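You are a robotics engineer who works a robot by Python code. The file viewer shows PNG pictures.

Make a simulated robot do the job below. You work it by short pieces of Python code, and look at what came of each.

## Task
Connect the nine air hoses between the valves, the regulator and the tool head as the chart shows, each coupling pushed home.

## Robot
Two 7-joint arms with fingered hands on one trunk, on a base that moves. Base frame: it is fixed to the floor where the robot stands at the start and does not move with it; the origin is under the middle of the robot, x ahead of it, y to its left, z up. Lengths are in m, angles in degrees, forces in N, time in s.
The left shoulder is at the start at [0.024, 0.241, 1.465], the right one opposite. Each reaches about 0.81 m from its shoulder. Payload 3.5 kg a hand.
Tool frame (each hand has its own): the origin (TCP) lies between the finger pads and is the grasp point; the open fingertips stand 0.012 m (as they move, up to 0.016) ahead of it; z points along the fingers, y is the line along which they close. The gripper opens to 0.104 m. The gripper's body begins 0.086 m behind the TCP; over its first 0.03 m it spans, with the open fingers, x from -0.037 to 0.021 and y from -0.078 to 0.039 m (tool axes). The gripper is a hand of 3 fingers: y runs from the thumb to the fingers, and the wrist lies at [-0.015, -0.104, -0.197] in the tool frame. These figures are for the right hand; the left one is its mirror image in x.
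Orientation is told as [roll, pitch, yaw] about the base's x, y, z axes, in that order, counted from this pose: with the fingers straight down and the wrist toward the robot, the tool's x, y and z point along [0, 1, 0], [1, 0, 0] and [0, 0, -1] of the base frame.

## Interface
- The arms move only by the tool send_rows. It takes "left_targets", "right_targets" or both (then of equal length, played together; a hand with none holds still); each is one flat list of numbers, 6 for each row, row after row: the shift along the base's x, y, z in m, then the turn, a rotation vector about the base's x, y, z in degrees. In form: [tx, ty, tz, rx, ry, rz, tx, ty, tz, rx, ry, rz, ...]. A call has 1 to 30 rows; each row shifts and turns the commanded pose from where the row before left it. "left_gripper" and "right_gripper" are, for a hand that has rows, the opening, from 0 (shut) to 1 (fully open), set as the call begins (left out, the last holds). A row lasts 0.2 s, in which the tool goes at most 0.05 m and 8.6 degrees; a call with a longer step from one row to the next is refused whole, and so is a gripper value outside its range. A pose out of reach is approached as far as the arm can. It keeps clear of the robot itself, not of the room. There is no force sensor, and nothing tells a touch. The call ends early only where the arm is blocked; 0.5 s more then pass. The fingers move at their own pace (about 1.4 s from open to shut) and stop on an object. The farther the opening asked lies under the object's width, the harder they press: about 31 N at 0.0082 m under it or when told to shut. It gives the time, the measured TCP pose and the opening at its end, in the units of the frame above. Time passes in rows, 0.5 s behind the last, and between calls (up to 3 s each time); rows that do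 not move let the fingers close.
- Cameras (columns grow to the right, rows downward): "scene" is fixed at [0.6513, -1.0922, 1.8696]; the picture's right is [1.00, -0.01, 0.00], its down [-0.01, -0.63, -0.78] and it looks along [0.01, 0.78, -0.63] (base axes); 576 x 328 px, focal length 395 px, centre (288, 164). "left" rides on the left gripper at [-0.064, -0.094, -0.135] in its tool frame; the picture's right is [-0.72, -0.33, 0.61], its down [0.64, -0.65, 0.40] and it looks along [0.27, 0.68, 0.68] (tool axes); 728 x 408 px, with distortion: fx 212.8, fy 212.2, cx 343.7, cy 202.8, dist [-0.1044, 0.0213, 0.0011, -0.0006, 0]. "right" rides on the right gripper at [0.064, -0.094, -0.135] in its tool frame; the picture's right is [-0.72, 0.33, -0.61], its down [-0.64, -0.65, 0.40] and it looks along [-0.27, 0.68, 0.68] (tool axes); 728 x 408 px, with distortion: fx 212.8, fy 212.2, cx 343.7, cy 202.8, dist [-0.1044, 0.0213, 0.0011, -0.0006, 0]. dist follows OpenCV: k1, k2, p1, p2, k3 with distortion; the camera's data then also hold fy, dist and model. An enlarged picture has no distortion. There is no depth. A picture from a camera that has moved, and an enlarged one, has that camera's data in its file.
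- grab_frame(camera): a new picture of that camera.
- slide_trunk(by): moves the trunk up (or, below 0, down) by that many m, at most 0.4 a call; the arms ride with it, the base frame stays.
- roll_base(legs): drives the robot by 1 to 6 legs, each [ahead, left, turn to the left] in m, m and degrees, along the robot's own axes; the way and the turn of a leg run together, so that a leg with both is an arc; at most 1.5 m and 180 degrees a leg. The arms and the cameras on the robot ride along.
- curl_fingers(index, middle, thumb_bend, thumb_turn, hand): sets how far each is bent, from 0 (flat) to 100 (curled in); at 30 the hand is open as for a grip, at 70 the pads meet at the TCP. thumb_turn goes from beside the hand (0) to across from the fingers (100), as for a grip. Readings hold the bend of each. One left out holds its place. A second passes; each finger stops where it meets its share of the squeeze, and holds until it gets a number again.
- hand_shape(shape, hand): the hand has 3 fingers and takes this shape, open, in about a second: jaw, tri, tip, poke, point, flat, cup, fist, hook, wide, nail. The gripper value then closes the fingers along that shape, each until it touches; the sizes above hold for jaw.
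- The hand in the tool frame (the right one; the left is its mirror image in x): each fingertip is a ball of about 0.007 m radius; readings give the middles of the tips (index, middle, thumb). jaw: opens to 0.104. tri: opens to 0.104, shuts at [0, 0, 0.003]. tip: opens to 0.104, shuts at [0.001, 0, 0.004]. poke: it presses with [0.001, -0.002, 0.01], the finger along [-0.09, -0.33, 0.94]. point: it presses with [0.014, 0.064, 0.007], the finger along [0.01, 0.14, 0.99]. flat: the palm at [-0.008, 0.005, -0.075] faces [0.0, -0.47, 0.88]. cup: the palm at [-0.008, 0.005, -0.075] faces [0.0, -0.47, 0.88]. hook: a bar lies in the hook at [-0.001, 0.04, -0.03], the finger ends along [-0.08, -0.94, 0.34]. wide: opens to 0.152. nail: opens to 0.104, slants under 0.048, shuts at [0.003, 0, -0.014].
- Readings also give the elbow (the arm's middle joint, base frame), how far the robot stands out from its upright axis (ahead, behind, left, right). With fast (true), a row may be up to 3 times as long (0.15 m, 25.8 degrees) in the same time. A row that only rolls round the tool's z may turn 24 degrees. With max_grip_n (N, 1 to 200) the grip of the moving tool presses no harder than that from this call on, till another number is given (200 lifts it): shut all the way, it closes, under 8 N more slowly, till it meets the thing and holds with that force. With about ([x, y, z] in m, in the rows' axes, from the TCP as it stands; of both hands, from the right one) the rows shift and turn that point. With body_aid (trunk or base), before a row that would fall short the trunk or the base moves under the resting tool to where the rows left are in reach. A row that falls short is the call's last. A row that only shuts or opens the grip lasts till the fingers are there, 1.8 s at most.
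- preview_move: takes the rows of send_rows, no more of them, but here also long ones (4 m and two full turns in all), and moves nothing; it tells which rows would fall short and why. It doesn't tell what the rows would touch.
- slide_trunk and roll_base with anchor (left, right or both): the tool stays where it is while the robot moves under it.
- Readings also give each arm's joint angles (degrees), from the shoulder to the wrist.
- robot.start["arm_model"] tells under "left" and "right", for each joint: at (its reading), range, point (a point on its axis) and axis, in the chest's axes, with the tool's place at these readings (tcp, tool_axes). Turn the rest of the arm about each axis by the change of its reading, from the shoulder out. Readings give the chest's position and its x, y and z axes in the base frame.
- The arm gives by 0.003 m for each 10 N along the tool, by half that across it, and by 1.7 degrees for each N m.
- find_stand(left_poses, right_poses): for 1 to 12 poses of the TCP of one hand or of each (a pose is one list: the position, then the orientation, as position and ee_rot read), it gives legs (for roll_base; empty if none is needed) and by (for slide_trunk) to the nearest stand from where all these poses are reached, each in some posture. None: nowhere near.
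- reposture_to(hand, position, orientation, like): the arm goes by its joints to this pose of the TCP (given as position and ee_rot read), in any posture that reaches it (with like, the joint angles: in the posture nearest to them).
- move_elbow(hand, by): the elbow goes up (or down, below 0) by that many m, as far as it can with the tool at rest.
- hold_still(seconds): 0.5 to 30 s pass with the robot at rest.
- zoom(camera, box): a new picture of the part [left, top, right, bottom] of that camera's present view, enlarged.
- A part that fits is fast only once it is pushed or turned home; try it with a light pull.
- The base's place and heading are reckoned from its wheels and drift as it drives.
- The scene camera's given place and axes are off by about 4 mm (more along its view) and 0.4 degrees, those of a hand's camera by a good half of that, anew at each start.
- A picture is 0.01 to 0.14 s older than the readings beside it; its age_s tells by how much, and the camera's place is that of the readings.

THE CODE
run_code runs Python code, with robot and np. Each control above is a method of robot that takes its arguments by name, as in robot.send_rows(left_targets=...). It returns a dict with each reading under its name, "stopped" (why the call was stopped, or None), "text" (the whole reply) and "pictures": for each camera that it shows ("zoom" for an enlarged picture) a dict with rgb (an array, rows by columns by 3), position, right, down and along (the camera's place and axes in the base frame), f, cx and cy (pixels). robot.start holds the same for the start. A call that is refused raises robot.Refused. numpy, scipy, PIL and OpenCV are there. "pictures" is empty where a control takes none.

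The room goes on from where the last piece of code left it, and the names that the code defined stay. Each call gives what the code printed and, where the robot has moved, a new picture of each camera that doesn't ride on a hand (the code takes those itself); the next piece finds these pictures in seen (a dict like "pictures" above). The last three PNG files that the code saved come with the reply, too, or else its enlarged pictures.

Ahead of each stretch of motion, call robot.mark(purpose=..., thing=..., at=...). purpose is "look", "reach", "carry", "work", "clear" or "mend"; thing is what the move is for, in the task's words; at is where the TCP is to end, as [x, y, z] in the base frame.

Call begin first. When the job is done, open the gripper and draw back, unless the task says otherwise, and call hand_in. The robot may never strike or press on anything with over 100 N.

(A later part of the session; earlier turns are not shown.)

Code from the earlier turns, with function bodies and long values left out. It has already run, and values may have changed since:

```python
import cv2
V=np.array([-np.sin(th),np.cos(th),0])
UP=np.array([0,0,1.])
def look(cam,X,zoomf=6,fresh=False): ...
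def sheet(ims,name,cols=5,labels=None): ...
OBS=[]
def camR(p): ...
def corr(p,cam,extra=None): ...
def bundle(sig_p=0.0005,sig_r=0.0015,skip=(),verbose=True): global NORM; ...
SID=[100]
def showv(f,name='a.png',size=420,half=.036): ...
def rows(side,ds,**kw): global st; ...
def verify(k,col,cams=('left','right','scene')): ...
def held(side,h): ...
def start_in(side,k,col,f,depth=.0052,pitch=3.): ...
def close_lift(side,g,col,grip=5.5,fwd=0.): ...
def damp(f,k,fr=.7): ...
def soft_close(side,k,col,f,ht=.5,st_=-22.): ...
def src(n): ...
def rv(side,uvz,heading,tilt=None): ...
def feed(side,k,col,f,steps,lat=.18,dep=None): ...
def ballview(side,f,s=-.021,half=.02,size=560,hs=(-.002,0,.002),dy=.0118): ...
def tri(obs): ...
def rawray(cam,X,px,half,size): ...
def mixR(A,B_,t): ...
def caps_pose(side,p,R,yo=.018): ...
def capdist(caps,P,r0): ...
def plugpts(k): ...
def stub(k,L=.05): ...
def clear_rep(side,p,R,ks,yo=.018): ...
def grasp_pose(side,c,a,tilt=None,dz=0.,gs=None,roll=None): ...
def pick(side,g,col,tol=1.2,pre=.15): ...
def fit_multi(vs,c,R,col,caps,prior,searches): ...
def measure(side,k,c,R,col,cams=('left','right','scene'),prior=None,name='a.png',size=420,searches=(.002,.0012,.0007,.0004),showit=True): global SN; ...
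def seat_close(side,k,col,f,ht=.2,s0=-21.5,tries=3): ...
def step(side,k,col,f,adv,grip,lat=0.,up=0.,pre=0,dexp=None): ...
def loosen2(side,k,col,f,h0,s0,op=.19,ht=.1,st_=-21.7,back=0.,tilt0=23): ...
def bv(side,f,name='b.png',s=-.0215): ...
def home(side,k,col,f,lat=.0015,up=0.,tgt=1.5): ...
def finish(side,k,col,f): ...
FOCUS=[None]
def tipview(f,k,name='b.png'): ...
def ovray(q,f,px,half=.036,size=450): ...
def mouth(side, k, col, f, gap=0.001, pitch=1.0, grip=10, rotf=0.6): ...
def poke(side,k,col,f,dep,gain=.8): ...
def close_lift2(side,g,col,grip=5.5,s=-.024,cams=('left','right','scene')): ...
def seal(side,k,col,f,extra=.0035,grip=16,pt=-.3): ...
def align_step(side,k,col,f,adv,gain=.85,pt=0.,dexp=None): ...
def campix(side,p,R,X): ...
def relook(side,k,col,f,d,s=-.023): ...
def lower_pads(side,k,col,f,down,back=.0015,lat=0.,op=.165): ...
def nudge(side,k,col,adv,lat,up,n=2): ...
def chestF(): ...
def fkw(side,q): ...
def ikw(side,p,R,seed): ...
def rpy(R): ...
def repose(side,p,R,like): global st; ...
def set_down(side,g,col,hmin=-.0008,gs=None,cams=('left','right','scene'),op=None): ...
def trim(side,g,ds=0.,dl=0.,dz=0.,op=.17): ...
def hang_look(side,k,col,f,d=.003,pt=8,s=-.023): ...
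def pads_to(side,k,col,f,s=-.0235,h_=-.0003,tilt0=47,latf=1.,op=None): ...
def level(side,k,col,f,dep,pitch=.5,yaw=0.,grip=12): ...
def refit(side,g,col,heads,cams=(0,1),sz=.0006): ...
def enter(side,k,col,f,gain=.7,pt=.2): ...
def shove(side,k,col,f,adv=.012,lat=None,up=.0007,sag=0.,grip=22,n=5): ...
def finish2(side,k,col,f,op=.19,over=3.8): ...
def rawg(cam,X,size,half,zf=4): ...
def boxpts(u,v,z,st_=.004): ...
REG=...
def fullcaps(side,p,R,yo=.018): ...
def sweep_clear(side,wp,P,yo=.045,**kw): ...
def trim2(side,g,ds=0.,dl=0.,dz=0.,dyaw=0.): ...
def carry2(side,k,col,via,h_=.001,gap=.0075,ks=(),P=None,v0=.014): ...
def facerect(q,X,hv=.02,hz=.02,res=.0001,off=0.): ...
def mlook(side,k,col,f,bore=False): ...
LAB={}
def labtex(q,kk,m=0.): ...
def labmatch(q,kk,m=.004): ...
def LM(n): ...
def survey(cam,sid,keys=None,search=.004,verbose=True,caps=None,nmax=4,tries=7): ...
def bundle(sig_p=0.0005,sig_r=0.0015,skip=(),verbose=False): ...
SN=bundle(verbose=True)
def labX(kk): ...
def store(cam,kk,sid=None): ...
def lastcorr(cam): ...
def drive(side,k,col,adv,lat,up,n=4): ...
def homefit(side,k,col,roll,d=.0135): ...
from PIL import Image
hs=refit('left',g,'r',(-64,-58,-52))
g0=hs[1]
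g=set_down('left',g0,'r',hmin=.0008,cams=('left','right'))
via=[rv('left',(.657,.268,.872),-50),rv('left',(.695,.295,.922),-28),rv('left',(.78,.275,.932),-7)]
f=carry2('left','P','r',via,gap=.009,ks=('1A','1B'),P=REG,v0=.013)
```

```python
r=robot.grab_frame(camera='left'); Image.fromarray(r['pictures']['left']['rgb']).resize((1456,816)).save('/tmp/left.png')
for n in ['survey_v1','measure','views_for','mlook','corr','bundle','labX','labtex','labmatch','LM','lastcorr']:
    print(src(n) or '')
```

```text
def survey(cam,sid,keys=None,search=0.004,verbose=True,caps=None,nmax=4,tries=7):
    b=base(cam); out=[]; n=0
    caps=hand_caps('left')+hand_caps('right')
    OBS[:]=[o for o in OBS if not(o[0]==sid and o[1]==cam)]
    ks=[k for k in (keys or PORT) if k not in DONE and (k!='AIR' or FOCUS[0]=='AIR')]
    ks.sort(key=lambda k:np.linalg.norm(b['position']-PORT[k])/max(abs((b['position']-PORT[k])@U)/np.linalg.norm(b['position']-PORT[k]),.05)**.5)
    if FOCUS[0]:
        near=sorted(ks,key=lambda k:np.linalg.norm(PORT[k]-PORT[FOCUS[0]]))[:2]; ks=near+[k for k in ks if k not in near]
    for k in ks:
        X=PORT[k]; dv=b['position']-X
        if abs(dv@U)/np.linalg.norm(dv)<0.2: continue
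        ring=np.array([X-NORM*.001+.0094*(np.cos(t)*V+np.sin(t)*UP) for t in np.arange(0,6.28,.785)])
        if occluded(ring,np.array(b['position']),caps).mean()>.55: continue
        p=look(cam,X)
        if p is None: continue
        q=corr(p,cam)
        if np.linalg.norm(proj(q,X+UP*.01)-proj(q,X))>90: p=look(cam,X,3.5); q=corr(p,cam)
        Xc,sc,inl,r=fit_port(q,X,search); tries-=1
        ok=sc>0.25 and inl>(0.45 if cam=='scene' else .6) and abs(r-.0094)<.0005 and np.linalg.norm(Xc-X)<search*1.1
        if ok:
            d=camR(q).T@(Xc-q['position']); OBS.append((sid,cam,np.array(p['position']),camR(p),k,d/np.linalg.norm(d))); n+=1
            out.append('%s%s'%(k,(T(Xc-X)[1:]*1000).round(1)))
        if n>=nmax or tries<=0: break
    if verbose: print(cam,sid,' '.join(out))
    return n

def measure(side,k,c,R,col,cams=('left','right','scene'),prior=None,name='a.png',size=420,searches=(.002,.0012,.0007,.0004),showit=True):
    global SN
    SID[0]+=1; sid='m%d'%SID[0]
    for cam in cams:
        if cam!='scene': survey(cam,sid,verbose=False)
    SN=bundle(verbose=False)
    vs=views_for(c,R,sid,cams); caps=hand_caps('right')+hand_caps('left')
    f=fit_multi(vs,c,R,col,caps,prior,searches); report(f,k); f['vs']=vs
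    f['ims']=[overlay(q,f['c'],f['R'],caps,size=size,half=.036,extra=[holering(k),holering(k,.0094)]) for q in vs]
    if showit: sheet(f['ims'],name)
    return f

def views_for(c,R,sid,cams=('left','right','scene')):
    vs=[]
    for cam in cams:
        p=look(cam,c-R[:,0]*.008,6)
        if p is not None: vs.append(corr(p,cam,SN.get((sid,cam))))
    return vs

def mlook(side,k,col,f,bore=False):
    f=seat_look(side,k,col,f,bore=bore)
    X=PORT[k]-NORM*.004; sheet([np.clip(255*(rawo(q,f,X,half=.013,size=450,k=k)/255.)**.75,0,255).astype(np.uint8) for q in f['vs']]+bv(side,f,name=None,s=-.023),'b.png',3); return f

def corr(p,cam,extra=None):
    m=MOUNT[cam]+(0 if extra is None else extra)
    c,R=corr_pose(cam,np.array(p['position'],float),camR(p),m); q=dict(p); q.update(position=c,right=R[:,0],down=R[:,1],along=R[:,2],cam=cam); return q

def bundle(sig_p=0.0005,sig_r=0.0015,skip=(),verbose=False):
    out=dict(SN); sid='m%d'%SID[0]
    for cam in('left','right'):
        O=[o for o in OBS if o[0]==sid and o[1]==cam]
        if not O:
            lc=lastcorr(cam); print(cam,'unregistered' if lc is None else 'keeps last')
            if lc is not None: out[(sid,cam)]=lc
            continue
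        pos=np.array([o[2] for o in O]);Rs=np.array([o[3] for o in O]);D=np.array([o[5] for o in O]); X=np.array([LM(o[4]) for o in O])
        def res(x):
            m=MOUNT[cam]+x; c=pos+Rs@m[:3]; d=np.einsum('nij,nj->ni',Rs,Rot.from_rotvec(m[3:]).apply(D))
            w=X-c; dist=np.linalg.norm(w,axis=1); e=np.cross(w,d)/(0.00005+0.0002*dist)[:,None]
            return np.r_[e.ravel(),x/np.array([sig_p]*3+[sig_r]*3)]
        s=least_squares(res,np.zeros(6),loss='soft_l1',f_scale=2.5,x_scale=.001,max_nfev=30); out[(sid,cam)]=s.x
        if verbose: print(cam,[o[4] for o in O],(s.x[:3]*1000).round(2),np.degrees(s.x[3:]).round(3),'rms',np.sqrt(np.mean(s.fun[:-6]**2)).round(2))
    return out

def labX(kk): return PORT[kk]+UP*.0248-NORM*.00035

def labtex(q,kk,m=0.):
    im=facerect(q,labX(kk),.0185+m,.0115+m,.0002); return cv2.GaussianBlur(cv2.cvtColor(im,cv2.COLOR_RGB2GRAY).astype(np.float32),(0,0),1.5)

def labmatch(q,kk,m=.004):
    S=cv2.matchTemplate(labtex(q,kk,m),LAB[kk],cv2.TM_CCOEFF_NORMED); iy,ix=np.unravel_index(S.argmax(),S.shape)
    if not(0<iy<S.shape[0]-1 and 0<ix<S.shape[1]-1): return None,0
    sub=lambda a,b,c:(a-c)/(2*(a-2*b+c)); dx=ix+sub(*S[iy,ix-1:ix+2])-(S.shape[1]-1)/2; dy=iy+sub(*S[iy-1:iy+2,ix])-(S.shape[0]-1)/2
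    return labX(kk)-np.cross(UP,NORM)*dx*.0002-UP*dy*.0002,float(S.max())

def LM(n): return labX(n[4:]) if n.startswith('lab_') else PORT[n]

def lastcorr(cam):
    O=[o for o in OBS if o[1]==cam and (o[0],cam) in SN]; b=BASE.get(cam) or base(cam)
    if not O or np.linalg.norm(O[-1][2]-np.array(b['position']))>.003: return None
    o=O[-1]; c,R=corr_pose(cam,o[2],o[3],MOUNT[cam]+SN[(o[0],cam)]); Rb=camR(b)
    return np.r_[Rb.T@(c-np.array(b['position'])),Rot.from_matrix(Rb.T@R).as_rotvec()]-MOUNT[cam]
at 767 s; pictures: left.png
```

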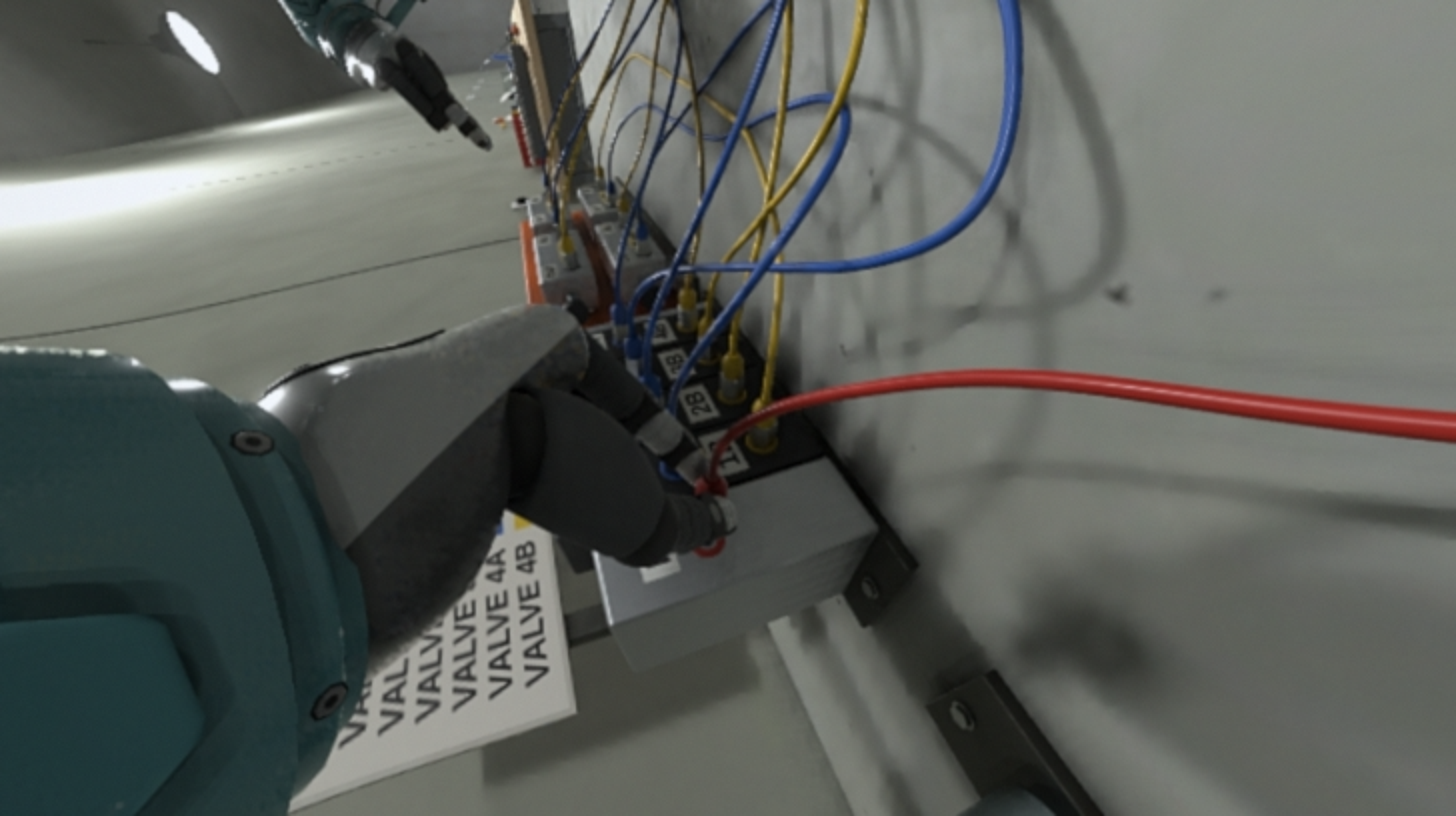

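```python
ims=[]
for kk in ['1B','2B','3B','P']:
    p=look('left',labX(kk),4.5); q=corr(p,'left')
    ims.append(cv2.resize(facerect(q,labX(kk),.0235,.0165,.0002),None,fx=1.6,fy=1.6))
for kk in ['1A','2A','3A','P']:
    t=np.clip(LAB[kk],0,255).astype(np.uint8); t=cv2.copyMakeBorder(t,25,25,25,25,cv2.BORDER_CONSTANT); ims.append(cv2.resize(cv2.cvtColor(t,cv2.COLOR_GRAY2RGB),ims[0].shape[1::-1]))
sid='m%d'%SID[0]
for kk in ['1B','2B','3B','P']:
    p=look('right',labX(kk),4.5); q=corr(p,'right',SN[(sid,'right')])
    ims.append(cv2.resize(facerect(q,labX(kk),.0235,.0165,.0002),None,fx=1.6,fy=1.6))
sheet(ims,'a.png',4); print([o[4] for o in OBS if o[0]==sid], LAB['1A'].shape)
```

```text
['lab_P', 'lab_1A', 'lab_2A'] (116, 186)
at 767 s; pictures: a.png
```

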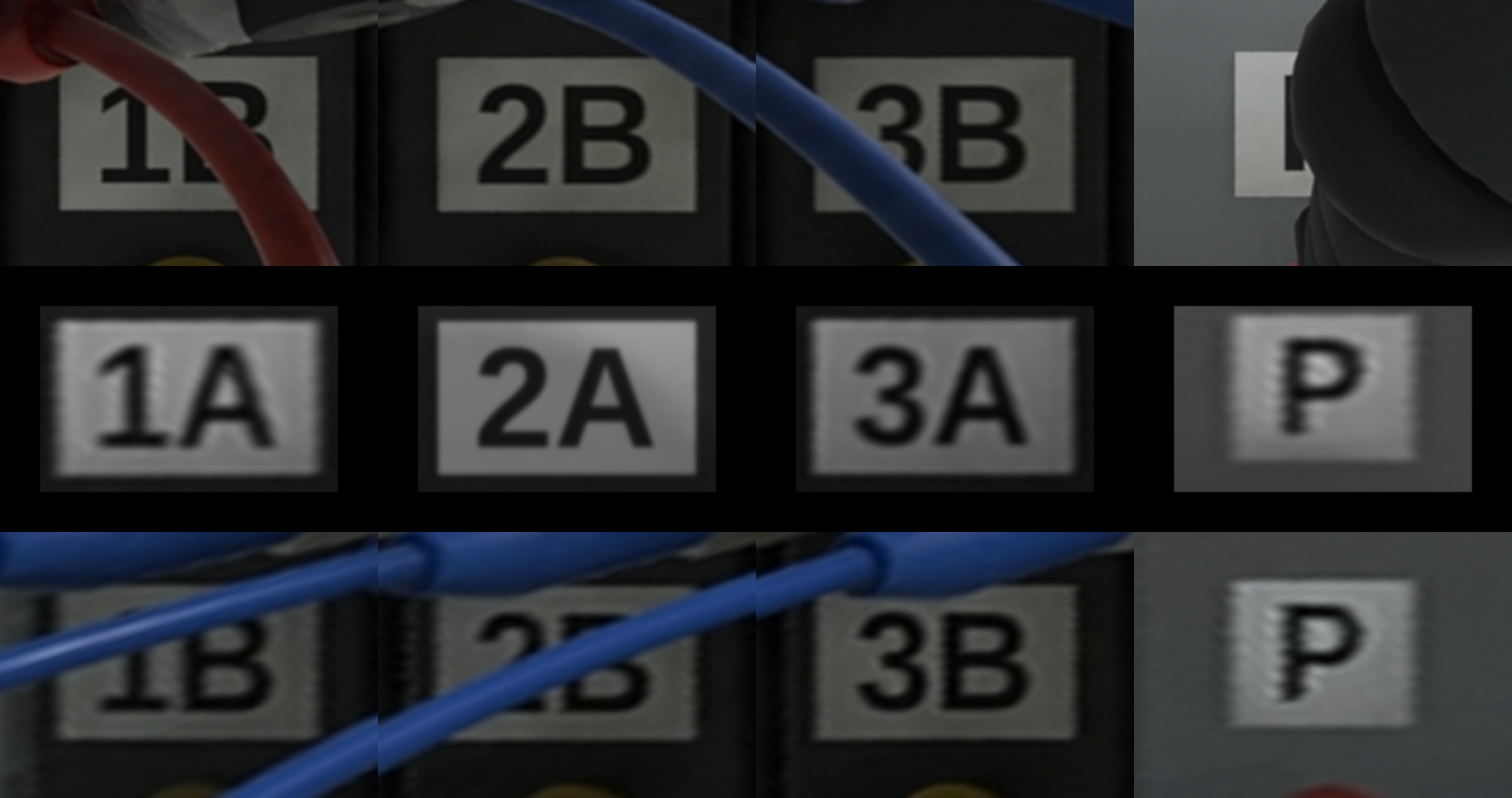

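```python
def edges4(g_,sat,hw,hh,res=.0002,win=.002):
    H,Wd=g_.shape; cx,cy=(Wd-1)/2,(H-1)/2; gx=np.gradient(g_,axis=1); gy=np.gradient(g_,axis=0); out=[]
    for G,S,c0,c1,h0,h1 in[(gx,sat,cx,cy,hw,hh),(gy.T,sat.T,cy,cx,hh,hw)]:
        for sg in(-1,1):
            a=max(1,int(round(c0+(sg*h0-win)/res))); b=min(G.shape[1]-1,int(round(c0+(sg*h0+win)/res))); L=range(int(c1-(h1-.0015)/res),int(c1+(h1-.0015)/res)); ps=[]
            for y in L:
                r_=-sg*G[y,a:b]; i=r_.argmax()
                if 0<i<len(r_)-1 and r_[i]>2.5 and S[y,a:b].max()<.3: ps.append(a+i+(r_[i-1]-r_[i+1])/(2*(r_[i-1]-2*r_[i]+r_[i+1])))
            if len(ps)<.3*len(L): out.append(np.nan); continue
            m=np.median(ps); ps=np.array(ps); ok=abs(ps-m)<1.2
            out.append((ps[ok].mean()-c0)*res if ok.sum()>.3*len(L) else np.nan)
    return np.array(out)
E0=edges4(LAB['2A'],LAB['2A']*0,.016,.0096); print(E0*1000)
def labedge(q,kk):
    im=cv2.GaussianBlur(facerect(q,labX(kk),.0215,.0145,.0002).astype(np.float32),(0,0),1.5); g_=im.mean(2); sat=(im.max(2)-im.min(2))/(im.max(2)+25)
    e=edges4(g_,sat,.016,.0096)-E0
    if np.isnan(e).sum()>1: return None,e
    if np.nan_to_num(abs(e[0]-e[1]))>.0006 or np.nan_to_num(abs(e[2]-e[3]))>.0006: return None,e
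    return labX(kk)-np.cross(UP,NORM)*np.nanmean(e[:2])-UP*np.nanmean(e[2:]),e
survey_v2=survey
def survey(cam,sid,keys=None,search=.004,verbose=True,caps=None,nmax=4,tries=7):
    n=survey_v2(cam,sid,keys,search,verbose,caps,nmax,tries)
    if n<2 and cam=='left':
        for kk in('1B','2B','3B'):
            p=look(cam,labX(kk),4.5)
            if p is None: continue
            q=corr(p,cam); Xc,e=labedge(q,kk)
            if verbose: print(kk,(e*1000).round(2))
            if Xc is not None:
                d=camR(q).T@(Xc-q['position']); OBS.append((sid,cam,np.array(p['position']),camR(p),'lab_'+kk,d/np.linalg.norm(d))); n+=1
    return n
for kk in('1B','2B','3B'):
    q=corr(look('left',labX(kk),4.5),'left'); print(kk,labedge(q,kk)[1]*1000)
f=mlook('left','P','r',f); print([(o[1],o[4]) for o in OBS if o[0]=='m%d'%SID[0]])
```

```text
[-16.0922  16.0917  -9.7076   9.4289]
1B [-0.0263 -0.0045  0.2654  0.2471]
2B [0.0033 0.0263 0.3571 0.4031]
3B [-0.1379 -0.0491  0.344   0.3862]
P: tip gap 7.6 lateral 2.70 up 0.23 (sd 0.34 0.13) yaw -0.0 pitch 2.7 n [(38, 18), (71, 35), (74, 49)]
[-26.    0.4   1.9] [-25.4  -2.7   2.6]
nail offset (x,z) 2.0 1.6 score 444 -> pad s -23.6 h 2.2
dy 11.8
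[('left', 'lab_1B'), ('left', 'lab_2B'), ('left', 'lab_3B'), ('right', 'lab_P'), ('right', 'lab_1A'), ('right', 'lab_2A')]
at 767 s; pictures: a.png, b.png
```

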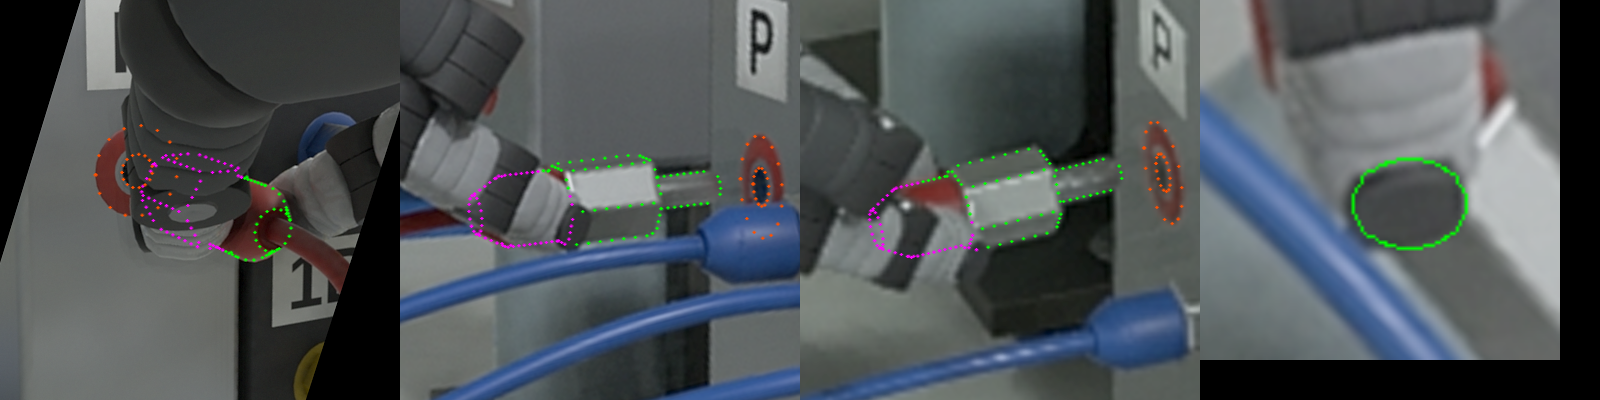

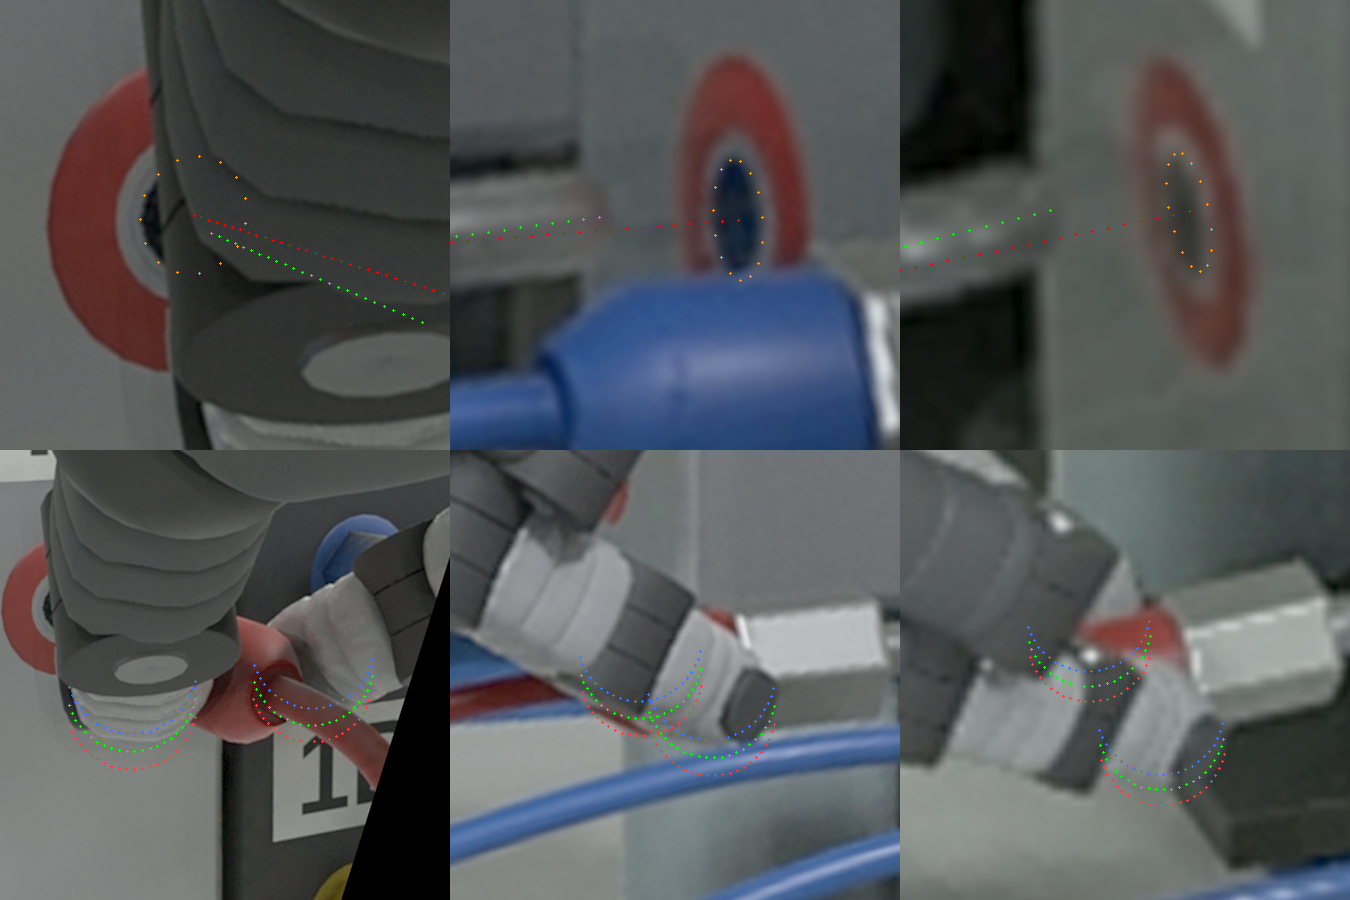

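```python
f=mouth('left','P','r',f,gap=.001,pitch=.2,grip=8); print(held('left',None))
```

```text
l T [0.8543 0.2537 0.9189] err mm [-1.7  1.9  0.1] deg [ 0.1  -0.33  0.02] gap 0.0051 idx [-1.3 10.1  5.5] thb [  0.3 -12.1   3.1] elb [0.5  0.44 1.23] q [  64   54 -100   77    6   15    0]
P: tip gap 1.8 lateral 0.48 up 0.51 (sd 0.35 0.15) yaw 0.4 pitch 0.7 n [(39, 24), (65, 26), (65, 36)]
[-23.8  -1.1   2.4] [-24.6  -2.9   2.3]
nail offset (x,z) 0.0 -0.2 score 433 -> pad s -24.5 h 2.5
dy 11.8
tips apart 22.4
True
at 768 s; pictures: scene, a.png, b.png
```

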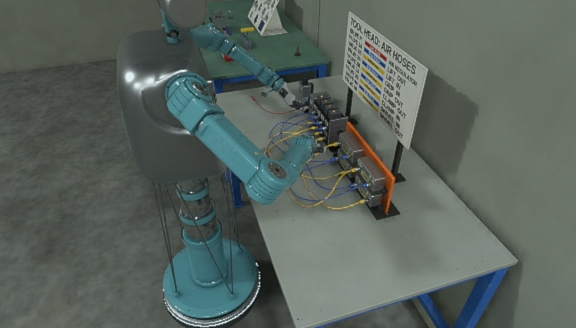

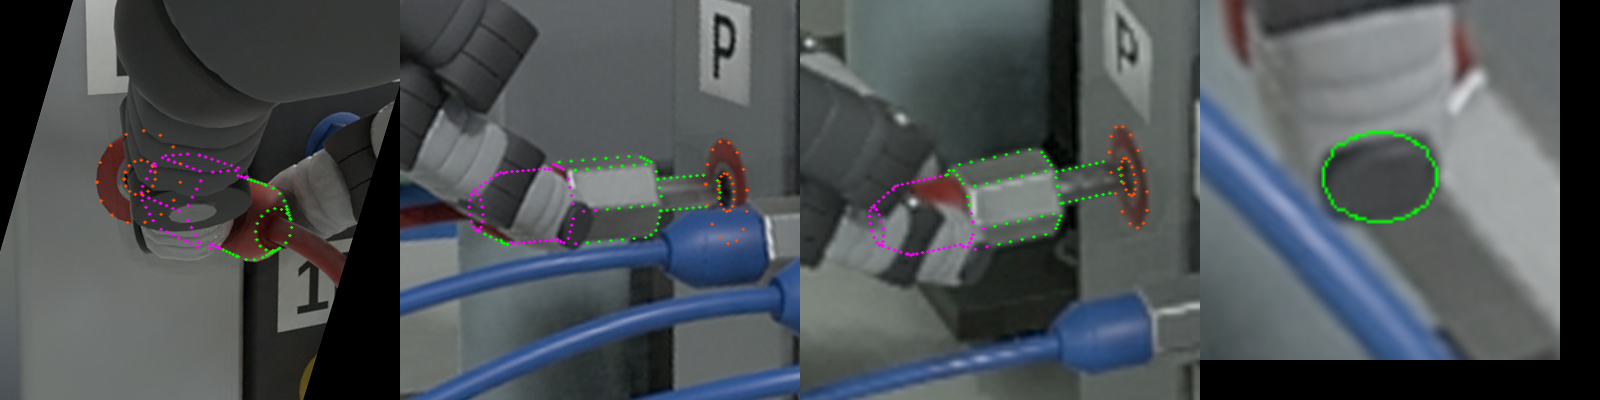

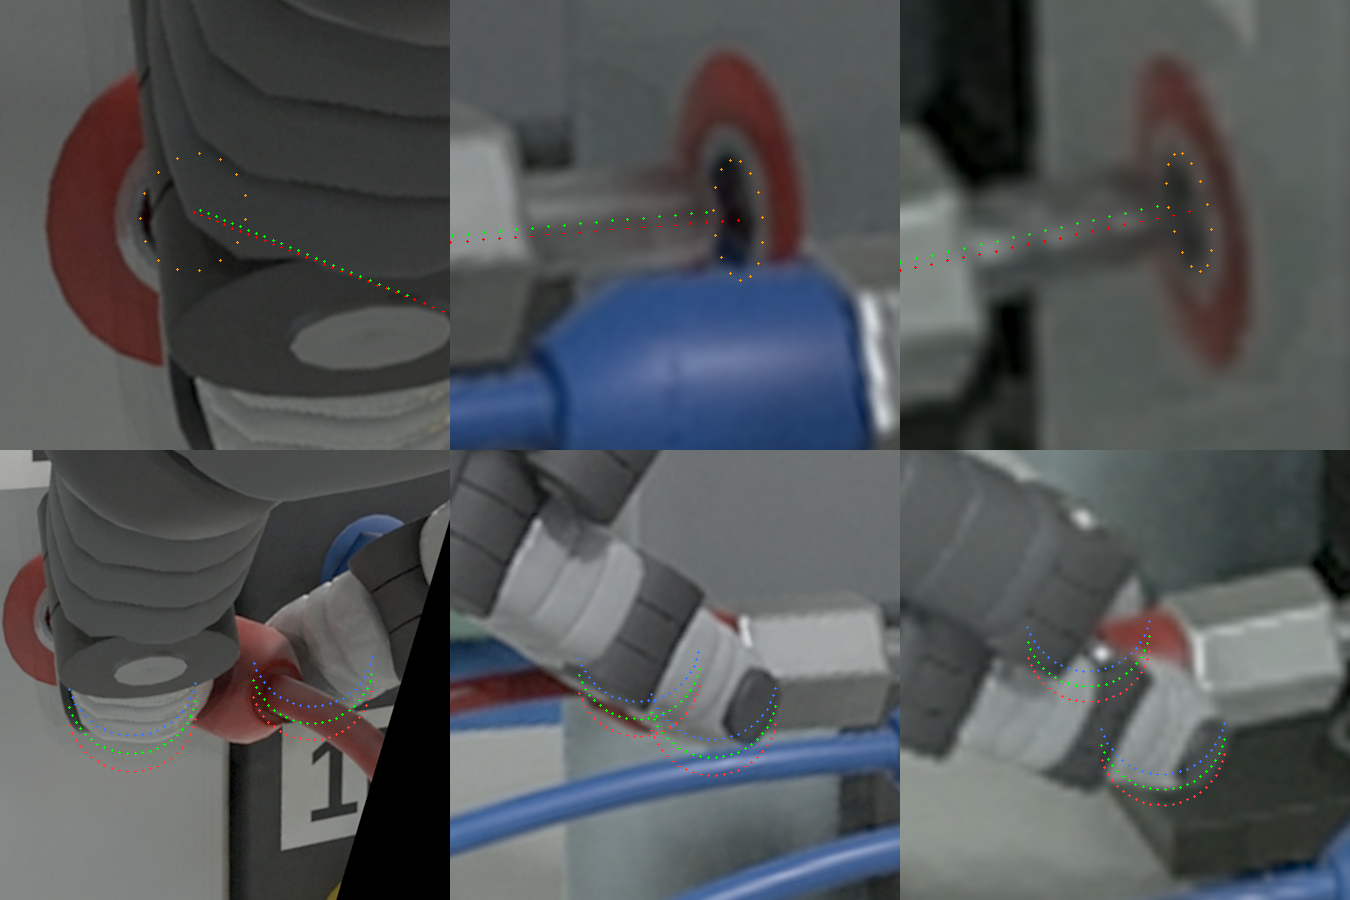

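```python
f=poke('left','P','r',f,.0018,gain=.7)
```

```text
l T [0.8564 0.2538 0.9177] err mm [-3.3  2.3 -0.8] deg [ 0.1  -0.33  0.02] gap 0.0051 idx [-1.3 10.1  5.5] thb [  0.3 -12.1   3.1] elb [0.51 0.43 1.23] q [  64   53 -100   76    6   16    1]
P: tip gap -1.7 lateral 0.86 up -0.35 (sd 0.37 0.18) yaw 1.4 pitch 0.1 n [(34, 24), (65, 22), (69, 43)]
[-25.1  -0.6   2.4] [-24.6  -3.    2.5]
nail offset (x,z) 2.0 0.8 score 427 -> pad s -24.3 h 2.7
dy 11.8
tips apart 22.4
True
at 769 s; pictures: scene, a.png, b.png
```

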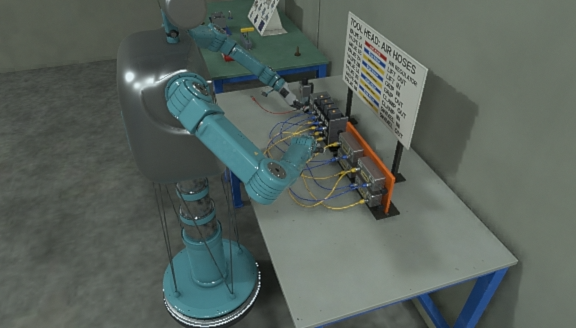

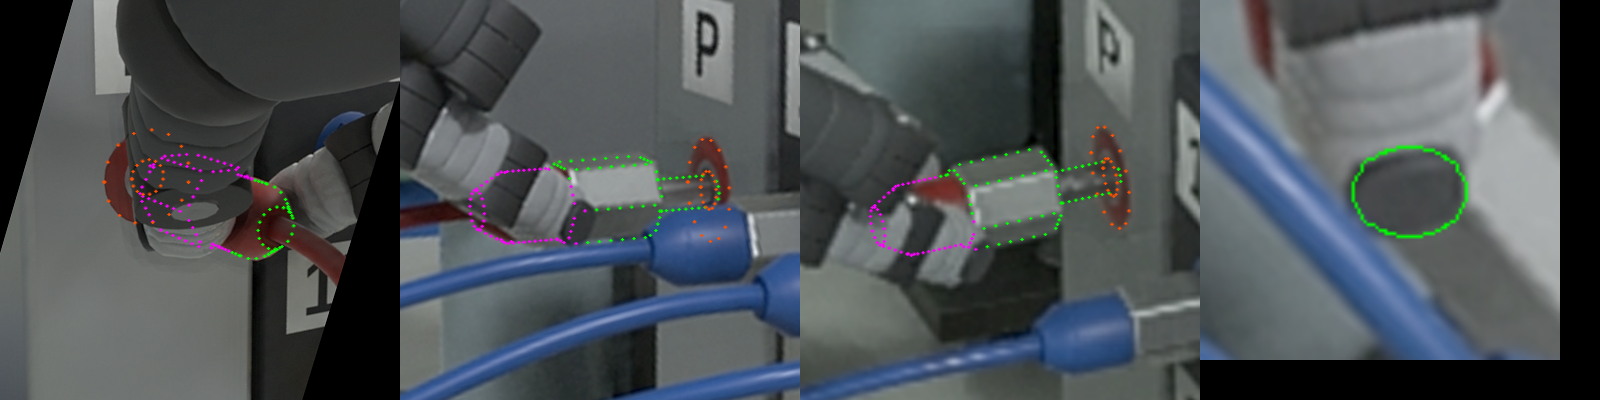

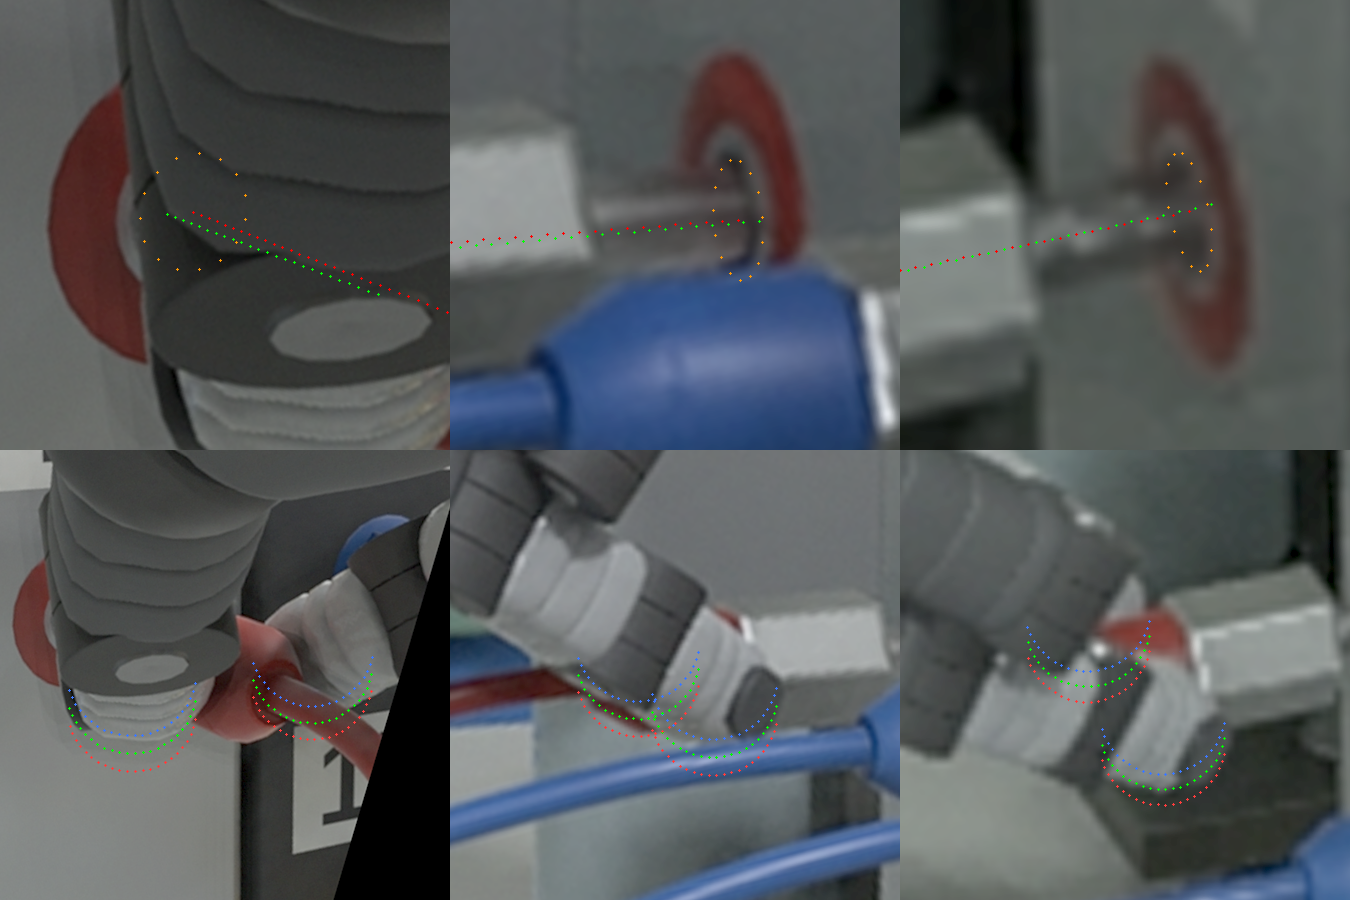

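```python
rows('left',[NORM*.0015-V*.0002,NORM*.0015,NORM*.0015],left_gripper=0.,max_grip_n=14)
f=relook('left','P','r',f,.005)
```

```text
l T [0.8593 0.2541 0.9173] err mm [-4.9  2.8 -1.2] deg [ 0.1  -0.33  0.02] gap 0.0045 idx [-1.3 10.1  5.5] thb [ -1.1 -11.5   3. ] elb [0.51 0.43 1.22] q [  64   52 -101   75    5   16    1]
P: tip gap -3.6 lateral 0.03 up 0.13 (sd 0.18 0.10) yaw 2.1 pitch 2.1 n [(34, 18), (67, 34), (67, 43)]
[-24.9   0.5   1.4] [-21.9  -1.9   3.2]
nail offset (x,z) 2.0 1.2 score 432 -> pad s -23.1 h 2.8
dy 11.8
tips apart 21.7
depth 3.6 True
at 770 s; pictures: scene, a.png, b.png
```

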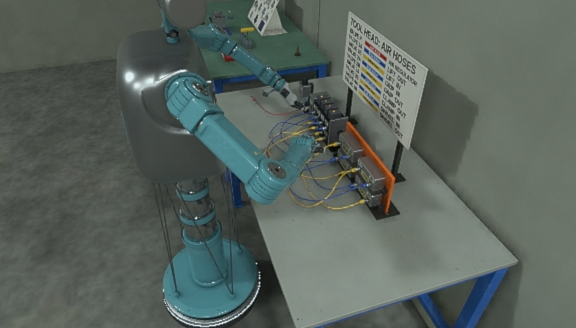

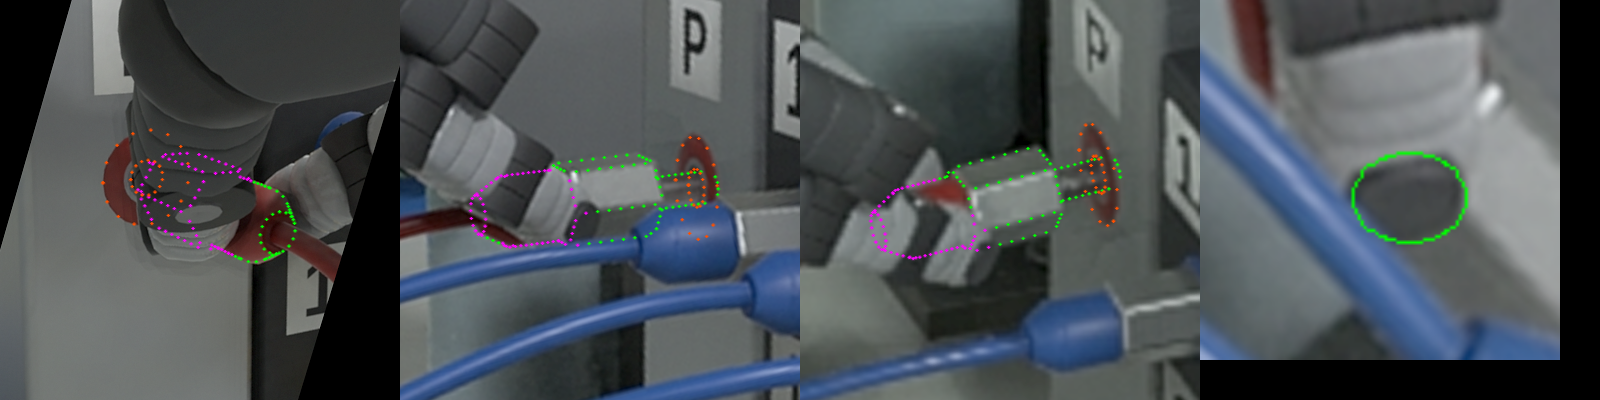

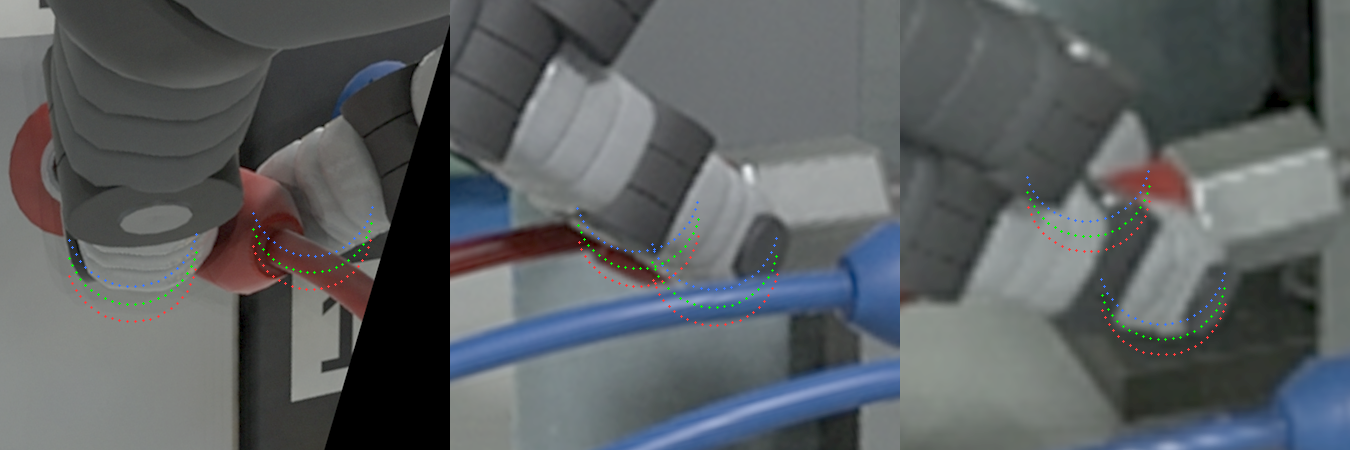

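```python
rows('left',[NORM*.001+V*.0004+UP*.0007,NORM*.0012+V*.0002+UP*.0003,NORM*.001])
f=relook('left','P','r',f,.0058)
```

```text
l T [0.8619 0.2549 0.9172] err mm [-5.4  3.  -2.3] deg [ 0.2  -0.34  0.02] gap 0.0048 idx [-0.6  9.   6. ] thb [ -0.1 -12.2   3.2] elb [0.51 0.43 1.22] q [  64   52 -101   74    5   16    2]
P: tip gap -6.5 lateral 0.05 up 0.26 (sd 0.20 0.12) yaw 0.7 pitch 1.8 n [(38, 20), (68, 26), (66, 34)]
[-24.8   0.    1.6] [-21.5  -2.3   3.9]
nail offset (x,z) 2.6 1.4 score 432 -> pad s -22.4 h 2.7
dy 11.8
tips apart 21.4
depth 6.5 True
at 771 s; pictures: scene, a.png, b.png
```

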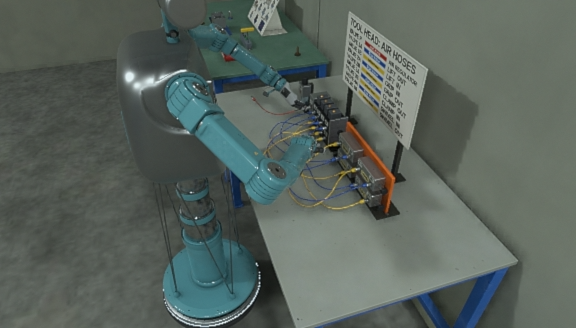

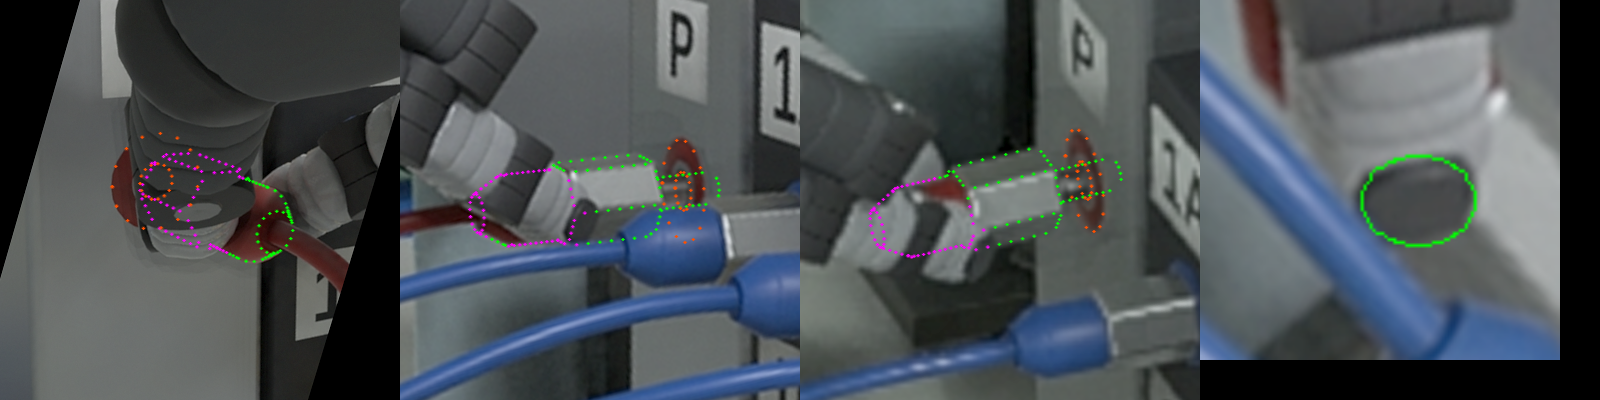

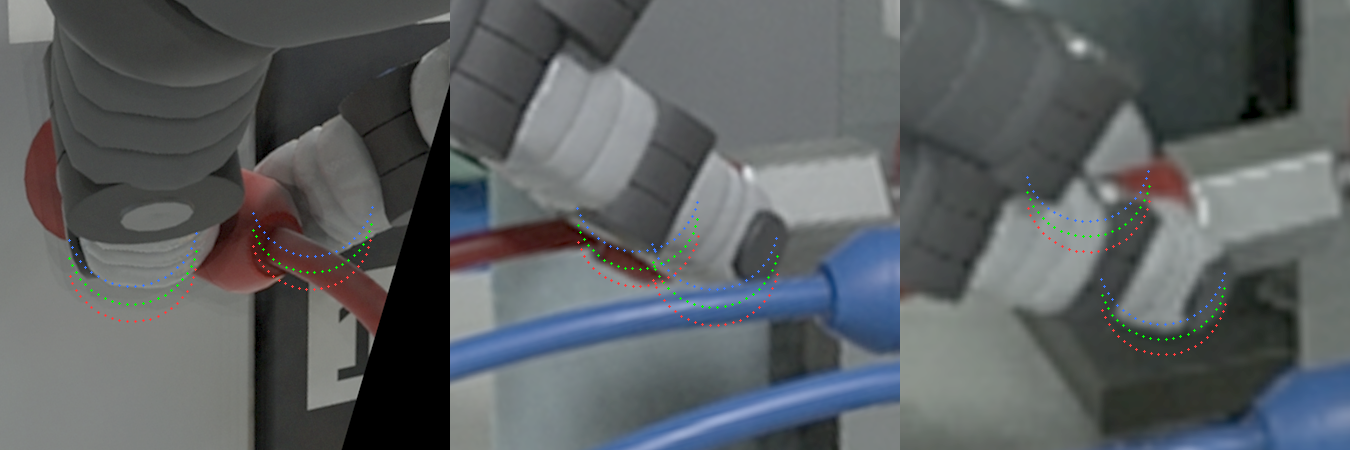

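```python
f=lower_pads('left','P','r',f,down=.0037,back=.0015,op=.17)
```

```text
l T [0.8646 0.2536 0.9199] err mm [-1.2  1.7  0.4] deg [-0.   -0.33  0.02] gap 0.0048 idx [-0.6  9.   6. ] thb [ -0.1 -12.2   3.2] elb [0.51 0.43 1.22] q [  65   52 -101   74    5   16    2]
l T [0.8628 0.254  0.916 ] err mm [-3.   2.1  0.2] deg [-0.   -0.33  0.02] gap 0.018 idx [-0.5 15.3  4. ] thb [  0.1 -17.    2.1] elb [0.51 0.43 1.23] q [  64   52 -100   73    5   16    1]
P: tip gap -6.6 lateral 0.04 up 0.35 (sd 0.18 0.12) yaw 0.2 pitch 3.3 n [(52, 28), (68, 28), (66, 34)]
[-24.3  -1.6   1.7] [-23.2  -2.5   1.1]
nail offset (x,z) 3.8 1.4 score 359 -> pad s -20.7 h 3.2
dy 16.4
tips apart 32.4
depth 6.6 False
at 774 s; pictures: scene, a.png, b.png
```

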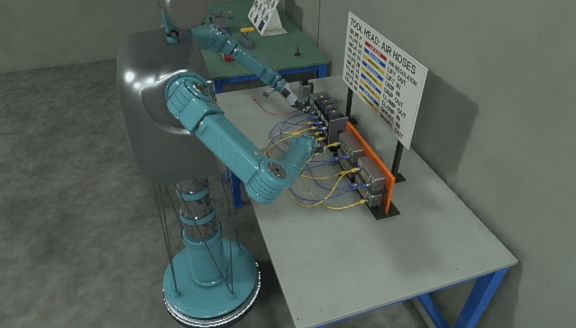

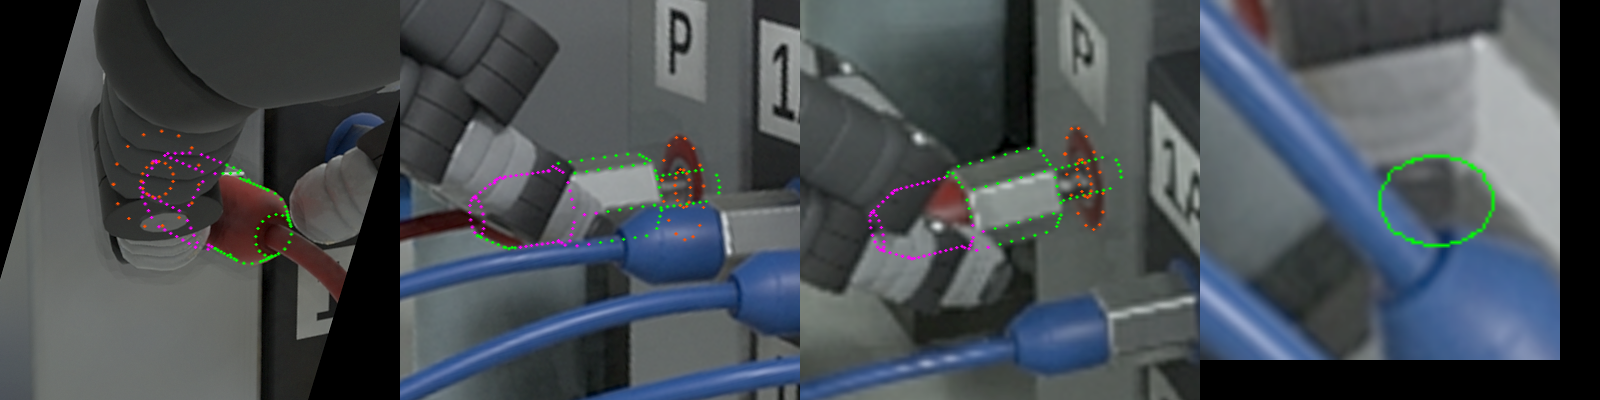

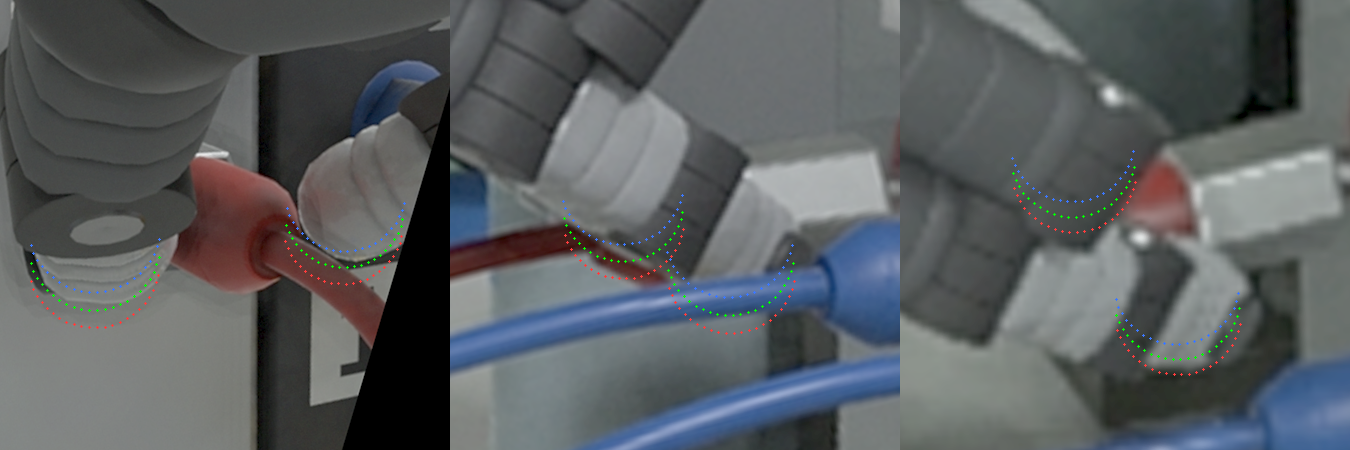

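```python
f=shove('left','P','r',f,adv=.013,lat=.0017,up=.0012,sag=.001)
```

```text
l T [0.8685 0.2535 0.917 ] err mm [-10.3  -0.   -1. ] deg [-0.2   0.17 -0.48] gap 0.0065 idx [-1.2  9.2  4.3] thb [ -3.9 -10.9   2.8] elb [0.52 0.43 1.22] q [  66   51 -102   71    5   18    3]
P: tip gap -7.7 lateral 0.20 up 0.39 (sd 0.30 0.14) yaw 1.0 pitch 4.5 n [(33, 16), (70, 19), (53, 24)]
[-19.1  -1.    3.1] [-11.1  -0.7   3.1]
nail offset (x,z) 1.2 -0.6 score 420 -> pad s -19.5 h 4.1
dy 11.8
tips apart 20.3
depth 7.7 True cmd+depth -3.4
at 776 s; pictures: scene, a.png, b.png
```

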